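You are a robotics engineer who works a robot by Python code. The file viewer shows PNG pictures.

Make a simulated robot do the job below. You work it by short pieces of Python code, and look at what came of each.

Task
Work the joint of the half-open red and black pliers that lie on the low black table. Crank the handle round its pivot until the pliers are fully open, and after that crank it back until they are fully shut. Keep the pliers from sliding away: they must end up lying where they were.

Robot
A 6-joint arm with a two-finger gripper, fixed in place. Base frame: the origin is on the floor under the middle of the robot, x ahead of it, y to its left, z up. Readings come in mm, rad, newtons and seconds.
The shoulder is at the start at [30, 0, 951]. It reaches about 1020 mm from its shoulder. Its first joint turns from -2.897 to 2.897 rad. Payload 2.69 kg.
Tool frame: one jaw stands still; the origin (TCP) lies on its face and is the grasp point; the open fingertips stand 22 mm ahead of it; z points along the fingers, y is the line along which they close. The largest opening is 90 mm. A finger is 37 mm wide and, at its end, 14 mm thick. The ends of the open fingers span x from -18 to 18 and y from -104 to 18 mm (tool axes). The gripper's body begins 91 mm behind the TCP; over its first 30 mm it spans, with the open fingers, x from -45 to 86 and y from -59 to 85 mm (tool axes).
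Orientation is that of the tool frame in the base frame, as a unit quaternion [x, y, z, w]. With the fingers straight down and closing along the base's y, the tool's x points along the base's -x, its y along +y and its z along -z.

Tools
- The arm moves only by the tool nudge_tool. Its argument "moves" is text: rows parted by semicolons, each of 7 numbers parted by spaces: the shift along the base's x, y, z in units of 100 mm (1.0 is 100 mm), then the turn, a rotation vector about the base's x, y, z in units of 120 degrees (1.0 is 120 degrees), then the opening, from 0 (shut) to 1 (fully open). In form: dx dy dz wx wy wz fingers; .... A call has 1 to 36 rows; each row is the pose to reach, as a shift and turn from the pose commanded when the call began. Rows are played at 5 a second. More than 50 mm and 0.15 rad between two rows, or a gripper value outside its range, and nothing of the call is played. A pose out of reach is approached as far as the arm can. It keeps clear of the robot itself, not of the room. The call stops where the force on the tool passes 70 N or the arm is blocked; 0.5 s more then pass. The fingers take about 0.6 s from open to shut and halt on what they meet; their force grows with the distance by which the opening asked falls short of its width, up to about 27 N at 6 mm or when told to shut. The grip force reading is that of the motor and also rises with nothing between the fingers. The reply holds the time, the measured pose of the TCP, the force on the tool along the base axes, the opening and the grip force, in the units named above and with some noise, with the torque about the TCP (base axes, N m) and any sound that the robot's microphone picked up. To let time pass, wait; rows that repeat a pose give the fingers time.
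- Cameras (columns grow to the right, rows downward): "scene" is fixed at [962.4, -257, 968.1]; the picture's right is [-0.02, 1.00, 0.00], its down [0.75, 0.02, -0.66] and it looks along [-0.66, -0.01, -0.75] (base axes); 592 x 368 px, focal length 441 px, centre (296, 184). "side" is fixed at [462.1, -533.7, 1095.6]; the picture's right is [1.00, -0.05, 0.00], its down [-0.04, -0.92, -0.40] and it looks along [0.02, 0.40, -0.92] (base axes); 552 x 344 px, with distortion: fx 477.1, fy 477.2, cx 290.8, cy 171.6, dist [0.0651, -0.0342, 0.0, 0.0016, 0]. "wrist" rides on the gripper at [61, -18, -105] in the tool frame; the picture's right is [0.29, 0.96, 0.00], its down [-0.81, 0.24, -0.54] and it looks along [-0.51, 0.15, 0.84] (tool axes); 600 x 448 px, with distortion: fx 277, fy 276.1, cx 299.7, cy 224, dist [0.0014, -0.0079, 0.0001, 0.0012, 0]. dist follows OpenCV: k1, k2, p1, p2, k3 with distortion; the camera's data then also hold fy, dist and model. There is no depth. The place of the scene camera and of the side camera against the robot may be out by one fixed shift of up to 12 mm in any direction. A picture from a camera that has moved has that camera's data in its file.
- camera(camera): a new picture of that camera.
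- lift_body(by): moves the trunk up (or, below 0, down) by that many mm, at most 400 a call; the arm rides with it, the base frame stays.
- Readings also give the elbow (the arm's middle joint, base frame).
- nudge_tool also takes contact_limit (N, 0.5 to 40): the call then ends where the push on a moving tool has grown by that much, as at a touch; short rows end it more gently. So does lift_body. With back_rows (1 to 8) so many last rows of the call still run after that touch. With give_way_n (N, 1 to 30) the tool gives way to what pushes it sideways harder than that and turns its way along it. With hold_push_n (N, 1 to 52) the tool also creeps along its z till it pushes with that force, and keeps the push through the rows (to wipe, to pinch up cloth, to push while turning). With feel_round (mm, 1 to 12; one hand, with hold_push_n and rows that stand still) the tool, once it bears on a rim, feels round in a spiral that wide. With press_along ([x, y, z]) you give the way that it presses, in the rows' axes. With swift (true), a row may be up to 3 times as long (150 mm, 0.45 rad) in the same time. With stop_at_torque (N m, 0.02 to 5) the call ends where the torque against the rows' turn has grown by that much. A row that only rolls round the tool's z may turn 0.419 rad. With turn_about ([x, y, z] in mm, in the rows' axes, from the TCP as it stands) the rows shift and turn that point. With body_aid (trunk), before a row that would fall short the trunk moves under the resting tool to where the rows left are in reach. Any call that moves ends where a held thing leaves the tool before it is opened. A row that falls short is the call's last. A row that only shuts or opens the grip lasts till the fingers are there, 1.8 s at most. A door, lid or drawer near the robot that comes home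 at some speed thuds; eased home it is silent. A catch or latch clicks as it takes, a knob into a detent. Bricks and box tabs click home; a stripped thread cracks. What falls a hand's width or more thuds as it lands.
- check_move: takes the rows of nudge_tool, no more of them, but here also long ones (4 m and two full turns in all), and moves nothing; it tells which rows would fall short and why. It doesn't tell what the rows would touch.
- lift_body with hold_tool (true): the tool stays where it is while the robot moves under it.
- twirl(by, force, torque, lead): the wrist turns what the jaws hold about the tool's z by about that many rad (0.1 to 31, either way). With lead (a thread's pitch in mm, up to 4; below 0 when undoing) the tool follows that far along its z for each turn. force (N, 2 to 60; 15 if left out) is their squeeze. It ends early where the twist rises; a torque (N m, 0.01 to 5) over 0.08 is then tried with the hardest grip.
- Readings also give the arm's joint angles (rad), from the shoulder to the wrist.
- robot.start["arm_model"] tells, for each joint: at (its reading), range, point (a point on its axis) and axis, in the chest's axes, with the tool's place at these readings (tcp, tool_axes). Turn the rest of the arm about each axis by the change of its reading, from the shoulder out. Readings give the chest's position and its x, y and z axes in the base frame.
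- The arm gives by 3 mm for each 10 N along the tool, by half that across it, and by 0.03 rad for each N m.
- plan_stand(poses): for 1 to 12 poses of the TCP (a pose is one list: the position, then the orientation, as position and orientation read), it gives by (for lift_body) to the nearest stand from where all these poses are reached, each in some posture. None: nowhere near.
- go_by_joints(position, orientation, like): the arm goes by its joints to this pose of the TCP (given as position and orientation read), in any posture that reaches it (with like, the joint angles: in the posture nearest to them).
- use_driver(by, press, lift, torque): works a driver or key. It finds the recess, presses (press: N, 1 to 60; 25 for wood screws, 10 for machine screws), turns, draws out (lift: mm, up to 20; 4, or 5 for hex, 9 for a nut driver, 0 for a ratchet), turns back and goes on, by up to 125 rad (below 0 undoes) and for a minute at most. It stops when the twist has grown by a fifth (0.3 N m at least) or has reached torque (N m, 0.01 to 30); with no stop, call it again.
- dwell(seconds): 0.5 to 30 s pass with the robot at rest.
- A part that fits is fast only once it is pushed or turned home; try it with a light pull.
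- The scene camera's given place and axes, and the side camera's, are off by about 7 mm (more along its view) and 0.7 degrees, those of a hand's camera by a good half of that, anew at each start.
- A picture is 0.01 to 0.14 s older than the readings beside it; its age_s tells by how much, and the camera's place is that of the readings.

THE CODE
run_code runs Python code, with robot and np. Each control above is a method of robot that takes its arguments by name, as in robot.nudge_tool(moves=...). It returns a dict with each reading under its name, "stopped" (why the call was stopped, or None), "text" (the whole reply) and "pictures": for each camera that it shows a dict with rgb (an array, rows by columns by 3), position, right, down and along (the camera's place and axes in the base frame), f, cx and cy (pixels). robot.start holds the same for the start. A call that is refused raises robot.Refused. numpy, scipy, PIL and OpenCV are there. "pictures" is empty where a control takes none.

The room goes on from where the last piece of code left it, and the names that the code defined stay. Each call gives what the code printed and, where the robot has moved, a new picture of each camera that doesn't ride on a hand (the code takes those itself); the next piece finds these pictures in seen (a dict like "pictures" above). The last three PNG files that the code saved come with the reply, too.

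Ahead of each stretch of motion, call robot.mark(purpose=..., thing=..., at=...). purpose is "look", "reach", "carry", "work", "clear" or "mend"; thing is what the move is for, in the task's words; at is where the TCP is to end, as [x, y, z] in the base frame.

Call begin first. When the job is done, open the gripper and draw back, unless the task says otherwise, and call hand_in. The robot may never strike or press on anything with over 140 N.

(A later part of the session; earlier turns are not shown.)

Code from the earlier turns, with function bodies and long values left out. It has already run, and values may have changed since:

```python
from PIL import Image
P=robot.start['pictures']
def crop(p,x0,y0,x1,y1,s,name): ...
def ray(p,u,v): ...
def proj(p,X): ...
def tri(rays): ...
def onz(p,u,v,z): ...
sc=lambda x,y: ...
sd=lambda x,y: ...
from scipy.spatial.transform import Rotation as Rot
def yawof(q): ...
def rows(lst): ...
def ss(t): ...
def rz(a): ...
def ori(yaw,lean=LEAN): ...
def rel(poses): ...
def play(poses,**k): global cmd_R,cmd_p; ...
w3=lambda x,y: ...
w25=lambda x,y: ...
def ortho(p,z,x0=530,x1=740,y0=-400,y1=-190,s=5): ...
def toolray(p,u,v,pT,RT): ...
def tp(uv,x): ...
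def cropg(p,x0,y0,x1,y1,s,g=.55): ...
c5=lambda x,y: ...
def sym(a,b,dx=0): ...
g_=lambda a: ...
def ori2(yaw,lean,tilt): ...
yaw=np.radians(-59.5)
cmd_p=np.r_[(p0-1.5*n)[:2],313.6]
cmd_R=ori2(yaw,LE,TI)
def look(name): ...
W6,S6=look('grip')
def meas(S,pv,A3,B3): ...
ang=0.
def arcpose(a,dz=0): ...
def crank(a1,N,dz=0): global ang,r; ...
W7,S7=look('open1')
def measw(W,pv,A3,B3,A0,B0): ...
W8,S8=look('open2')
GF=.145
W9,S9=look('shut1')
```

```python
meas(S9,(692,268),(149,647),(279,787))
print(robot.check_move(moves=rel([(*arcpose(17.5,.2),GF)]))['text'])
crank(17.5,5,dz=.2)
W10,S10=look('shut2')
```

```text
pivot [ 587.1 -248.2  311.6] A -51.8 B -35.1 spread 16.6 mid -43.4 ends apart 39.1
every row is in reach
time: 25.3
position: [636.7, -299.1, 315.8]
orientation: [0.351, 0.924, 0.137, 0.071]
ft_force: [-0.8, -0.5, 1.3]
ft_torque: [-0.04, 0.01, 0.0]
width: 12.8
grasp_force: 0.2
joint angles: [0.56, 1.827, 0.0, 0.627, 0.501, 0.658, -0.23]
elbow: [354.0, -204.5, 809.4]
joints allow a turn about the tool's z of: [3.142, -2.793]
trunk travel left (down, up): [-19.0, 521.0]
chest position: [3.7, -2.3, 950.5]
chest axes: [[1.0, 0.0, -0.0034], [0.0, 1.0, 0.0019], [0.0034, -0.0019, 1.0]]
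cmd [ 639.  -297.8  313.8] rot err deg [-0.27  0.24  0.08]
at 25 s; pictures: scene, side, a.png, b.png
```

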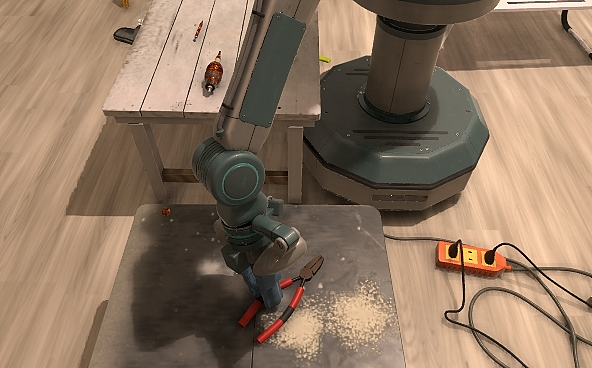

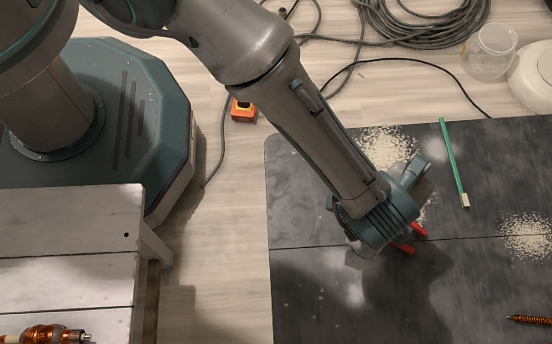

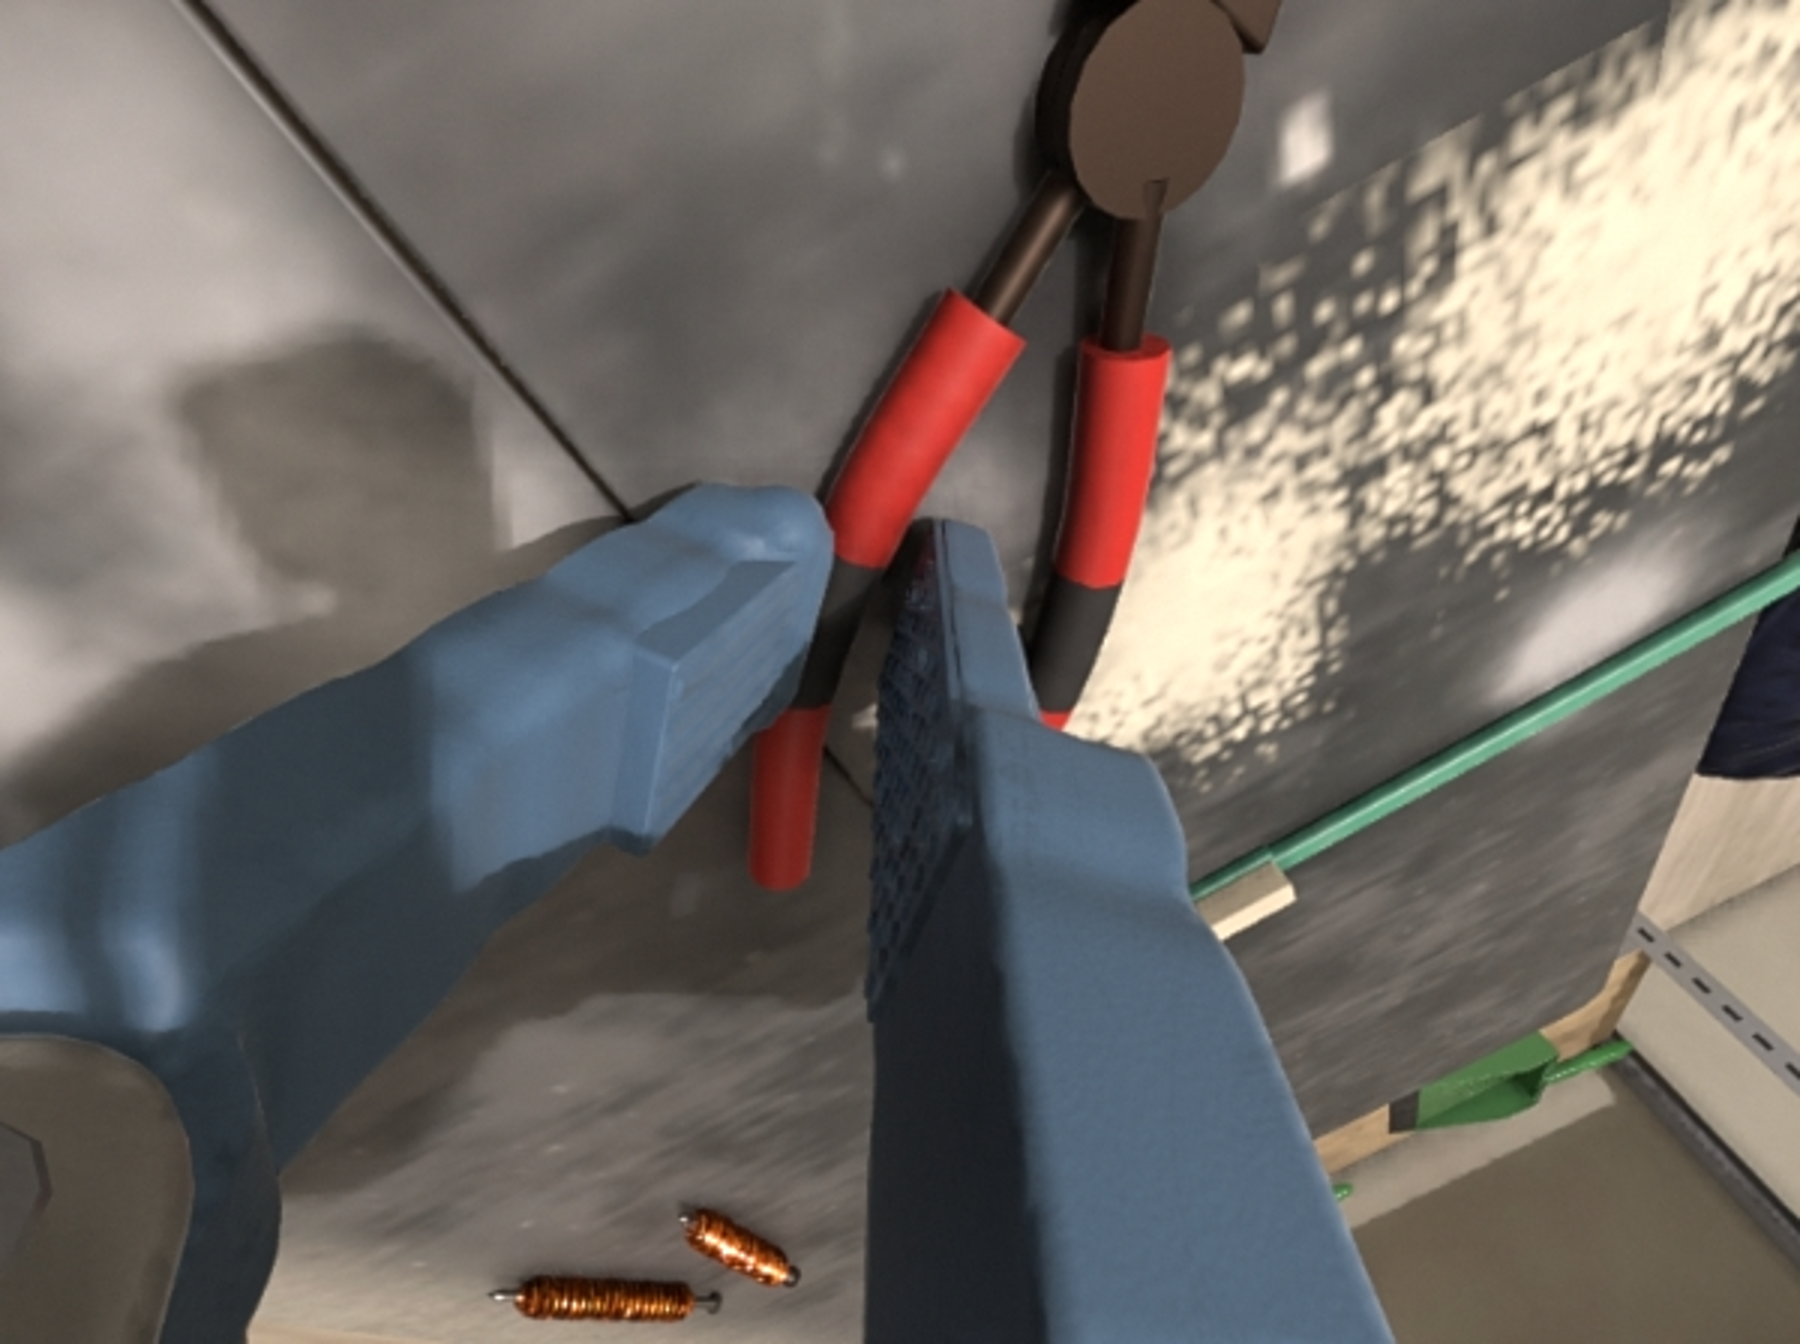

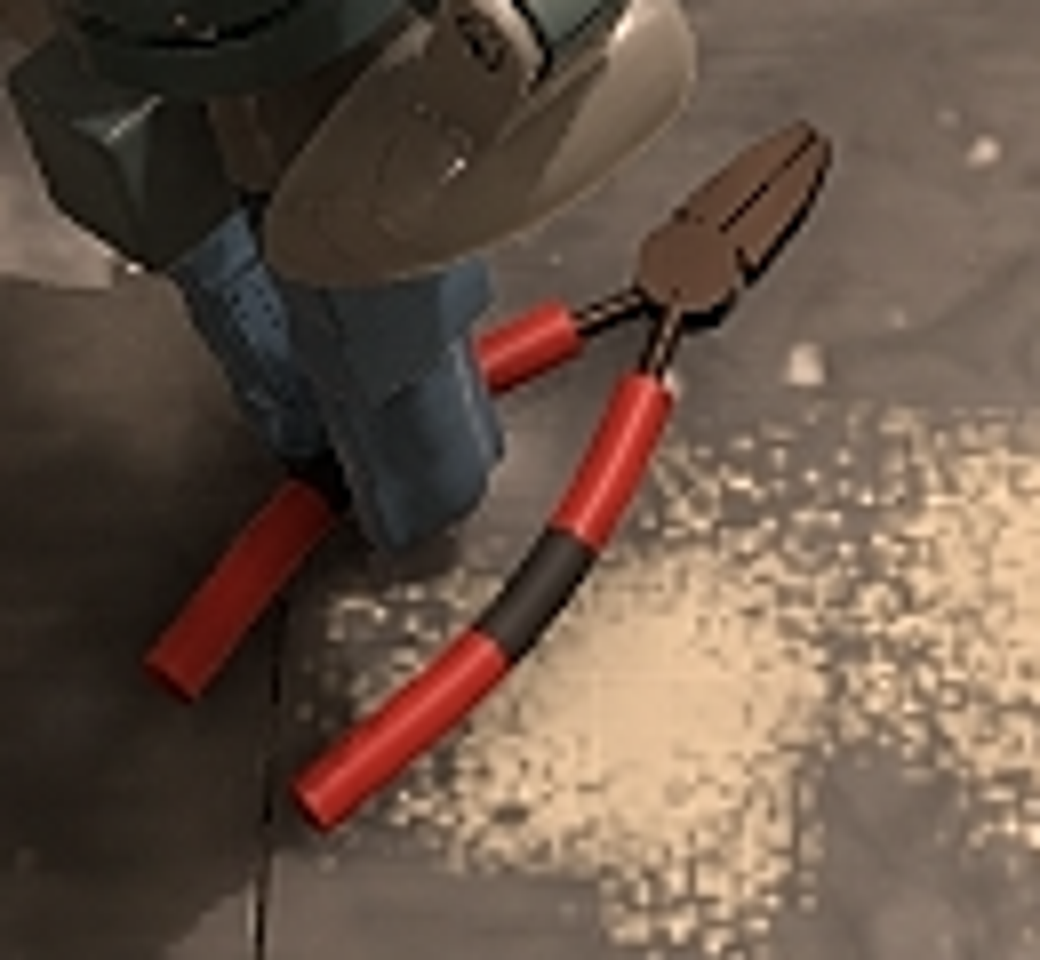

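```python
meas(S10,(687,266),(170,680),(312,812))
n=rz(yaw+np.radians(ang)).apply([0,1,0]);p0=cmd_p.copy();Ra=cmd_R
end=np.array([560.,-300,460])
Rend=ori2(yaw+np.radians(ang),np.radians(2),0);rv=(Rend*Ra.inv()).as_rotvec()
L=[(p0+[0,0,.5],Ra,.2),(p0+[0,0,3]+.3*n,Ra,.2),(p0+[0,0,9]+n,Ra,.22),(p0+[0,0,19]+n,Ra,.28),(p0+[0,0,34]+n,Ra,.4)]
p1=L[-1][0]
for i,s in enumerate([.18,.4,.62,.81,.94,1]):
    d=(end-p1)*np.array([s**1.8,s**1.8,s])
    L.append((p1+d,Rot.from_rotvec(rv*s**1.5)*Ra,min(1,.4+.7*s)))
robot.mark(purpose='clear',thing='red and black pliers',at=[560,-300,460])
r=play(L)
W11,S11=look('end')
D=robot.camera(camera='side')['pictures']['side']
Image.fromarray(np.hstack([ortho(P['scene'],309,s=4),ortho(S11,309,s=4)])).save('c.png')
```

```text
pivot [ 586.6 -249.3  311.6] A -47.8 B -31.2 spread 16.6 mid -39.5 ends apart 39.1
time: 28.2
position: [557.0, -298.2, 462.0]
orientation: [0.36, 0.933, -0.006, 0.018]
ft_force: [2.1, 0.3, 0.1]
ft_torque: [0.03, -0.01, 0.04]
width: 90.1
grasp_force: 0.1
joint angles: [0.513, 1.286, 0.0, 1.421, -0.014, 0.393, 0.234]
elbow: [377.5, -196.3, 1025.0]
joints allow a turn about the tool's z of: [2.793, -3.142]
trunk travel left (down, up): [-19.0, 521.0]
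chest position: [3.7, -2.2, 950.5]
chest axes: [[1.0, 0.0, -0.0035], [0.0, 1.0, 0.0017], [0.0035, -0.0017, 1.0]]
cmd [ 560. -300.  460.] rot err deg [-0.04 -0.19 -0.2 ]
at 28 s; pictures: scene, side, a.png, b.png, c.png
```

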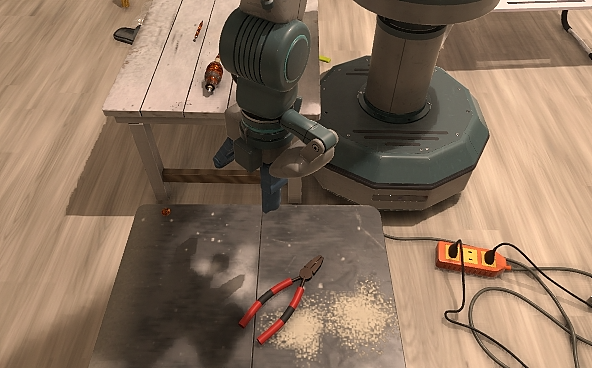

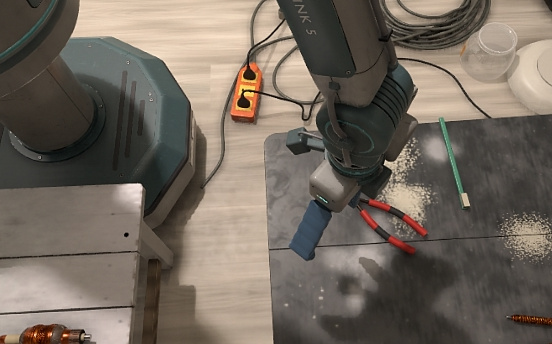

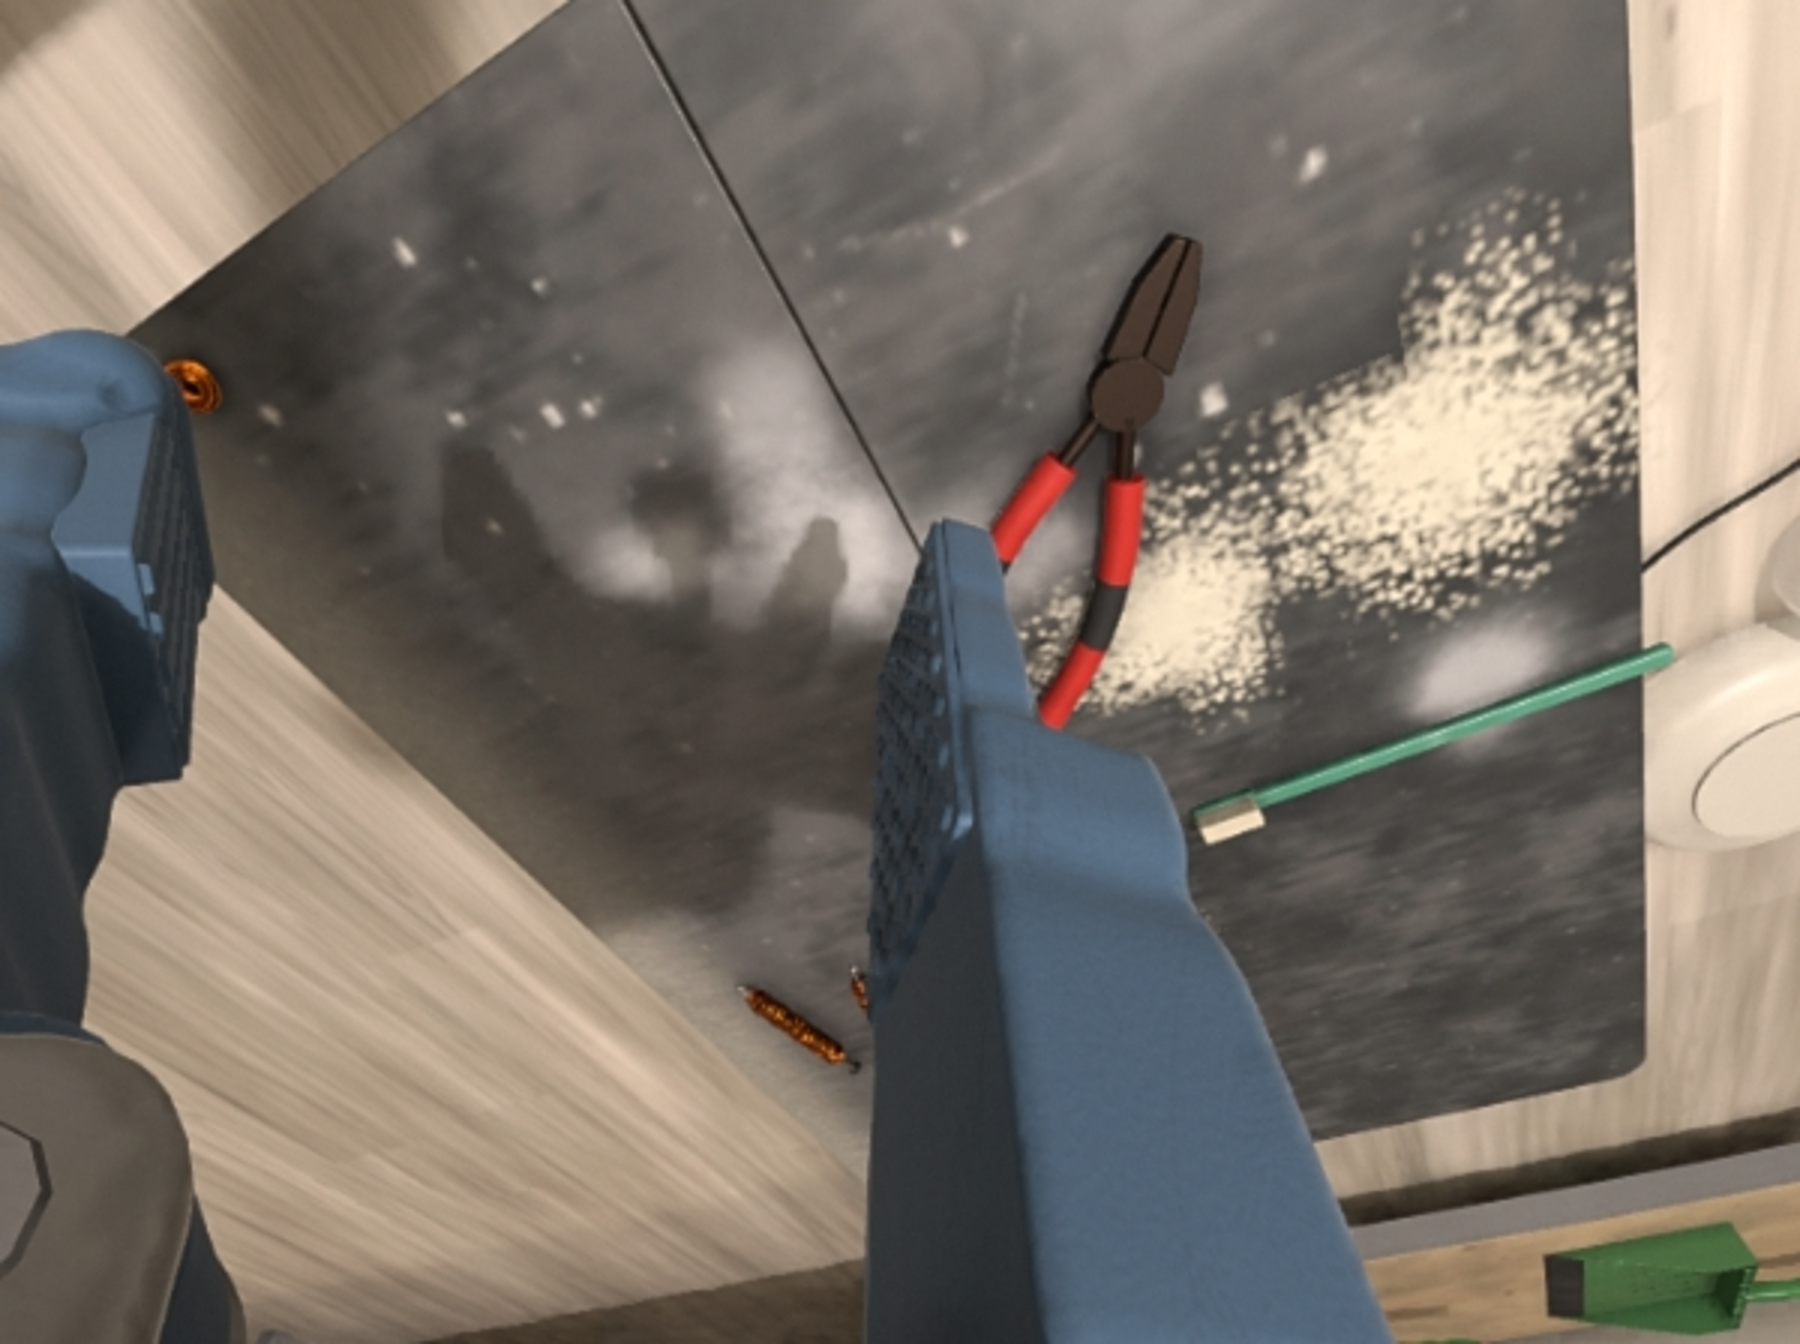

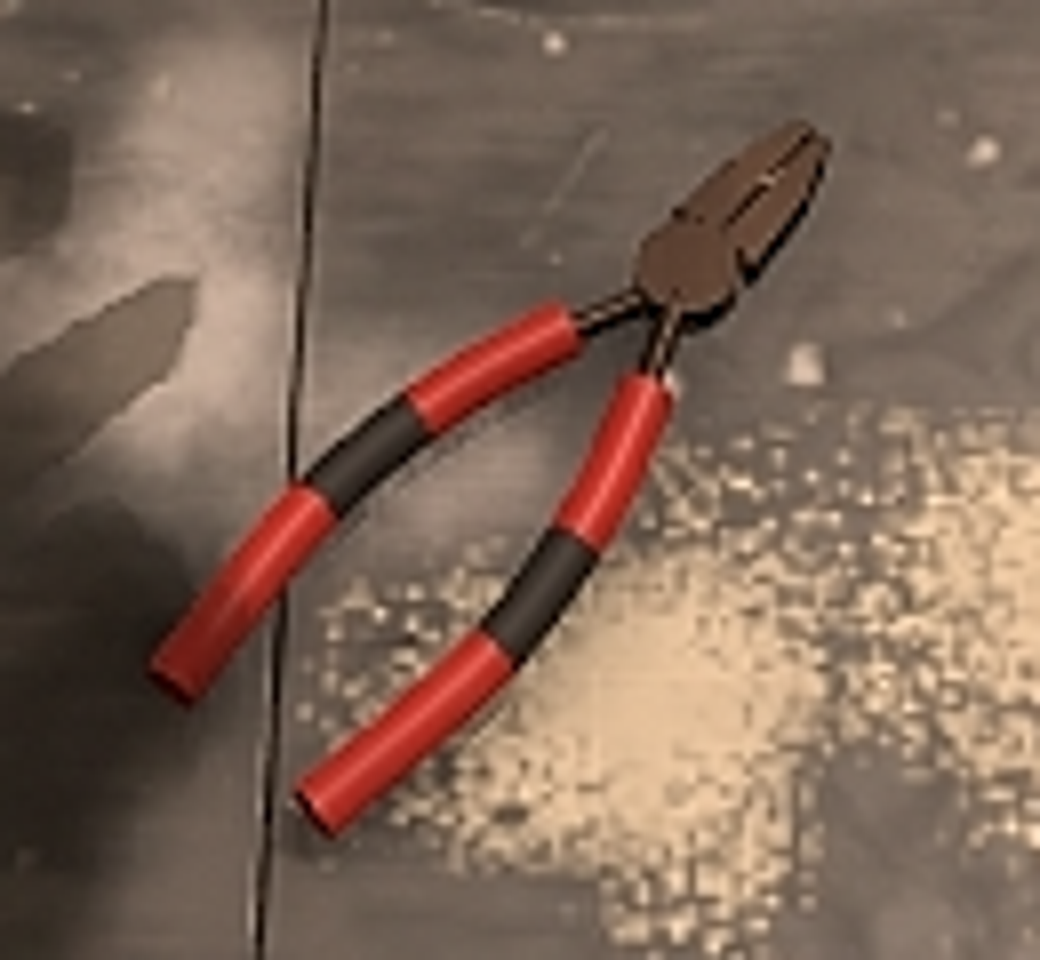

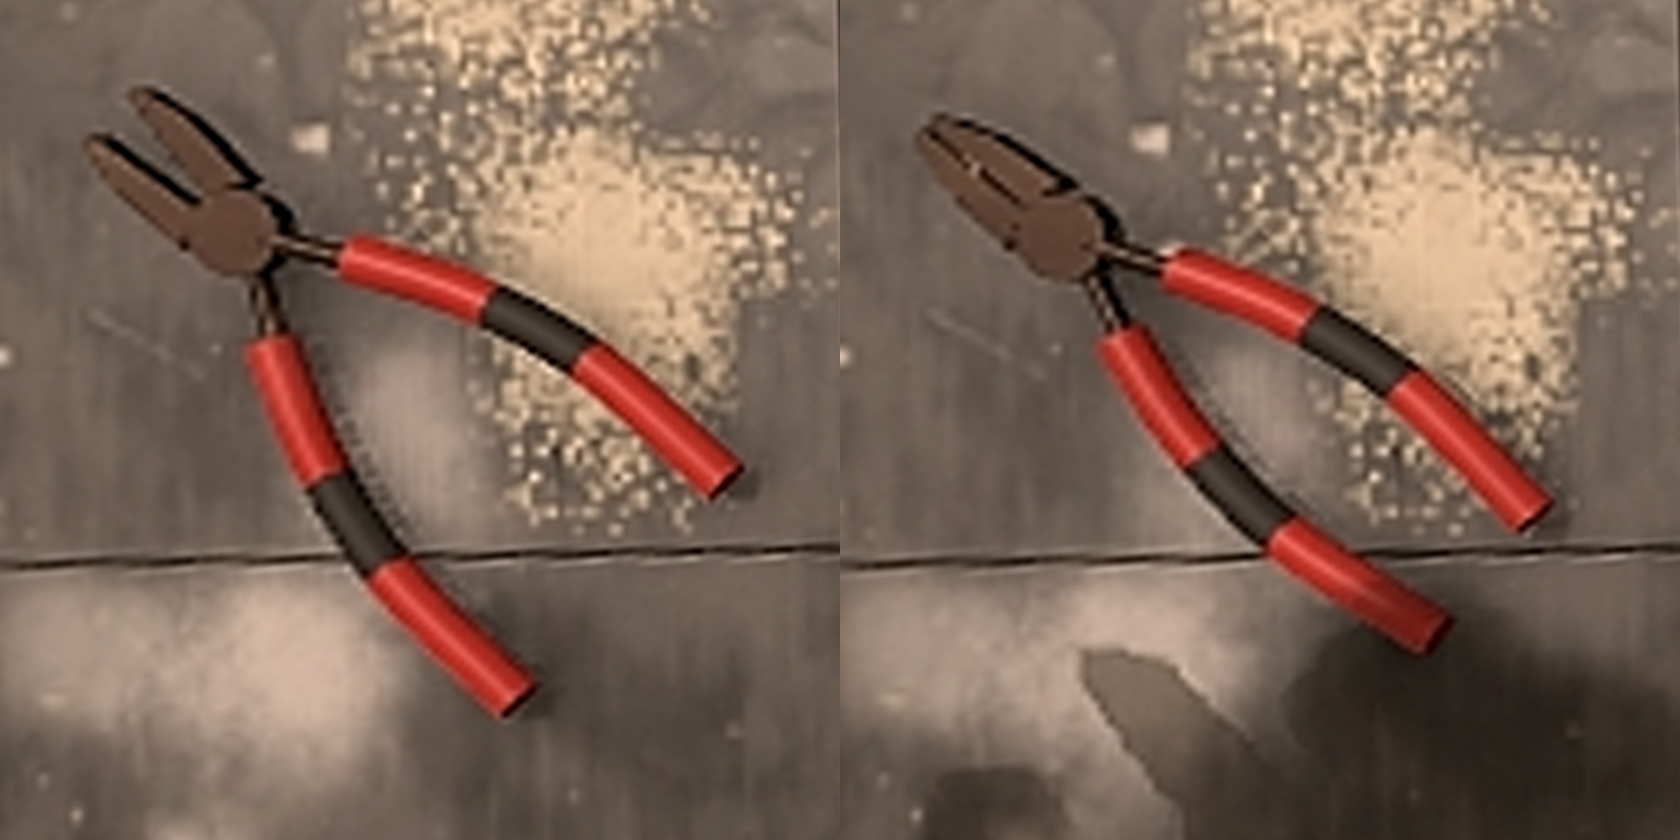

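Request:
hand_in()

```text
Handed in.
```

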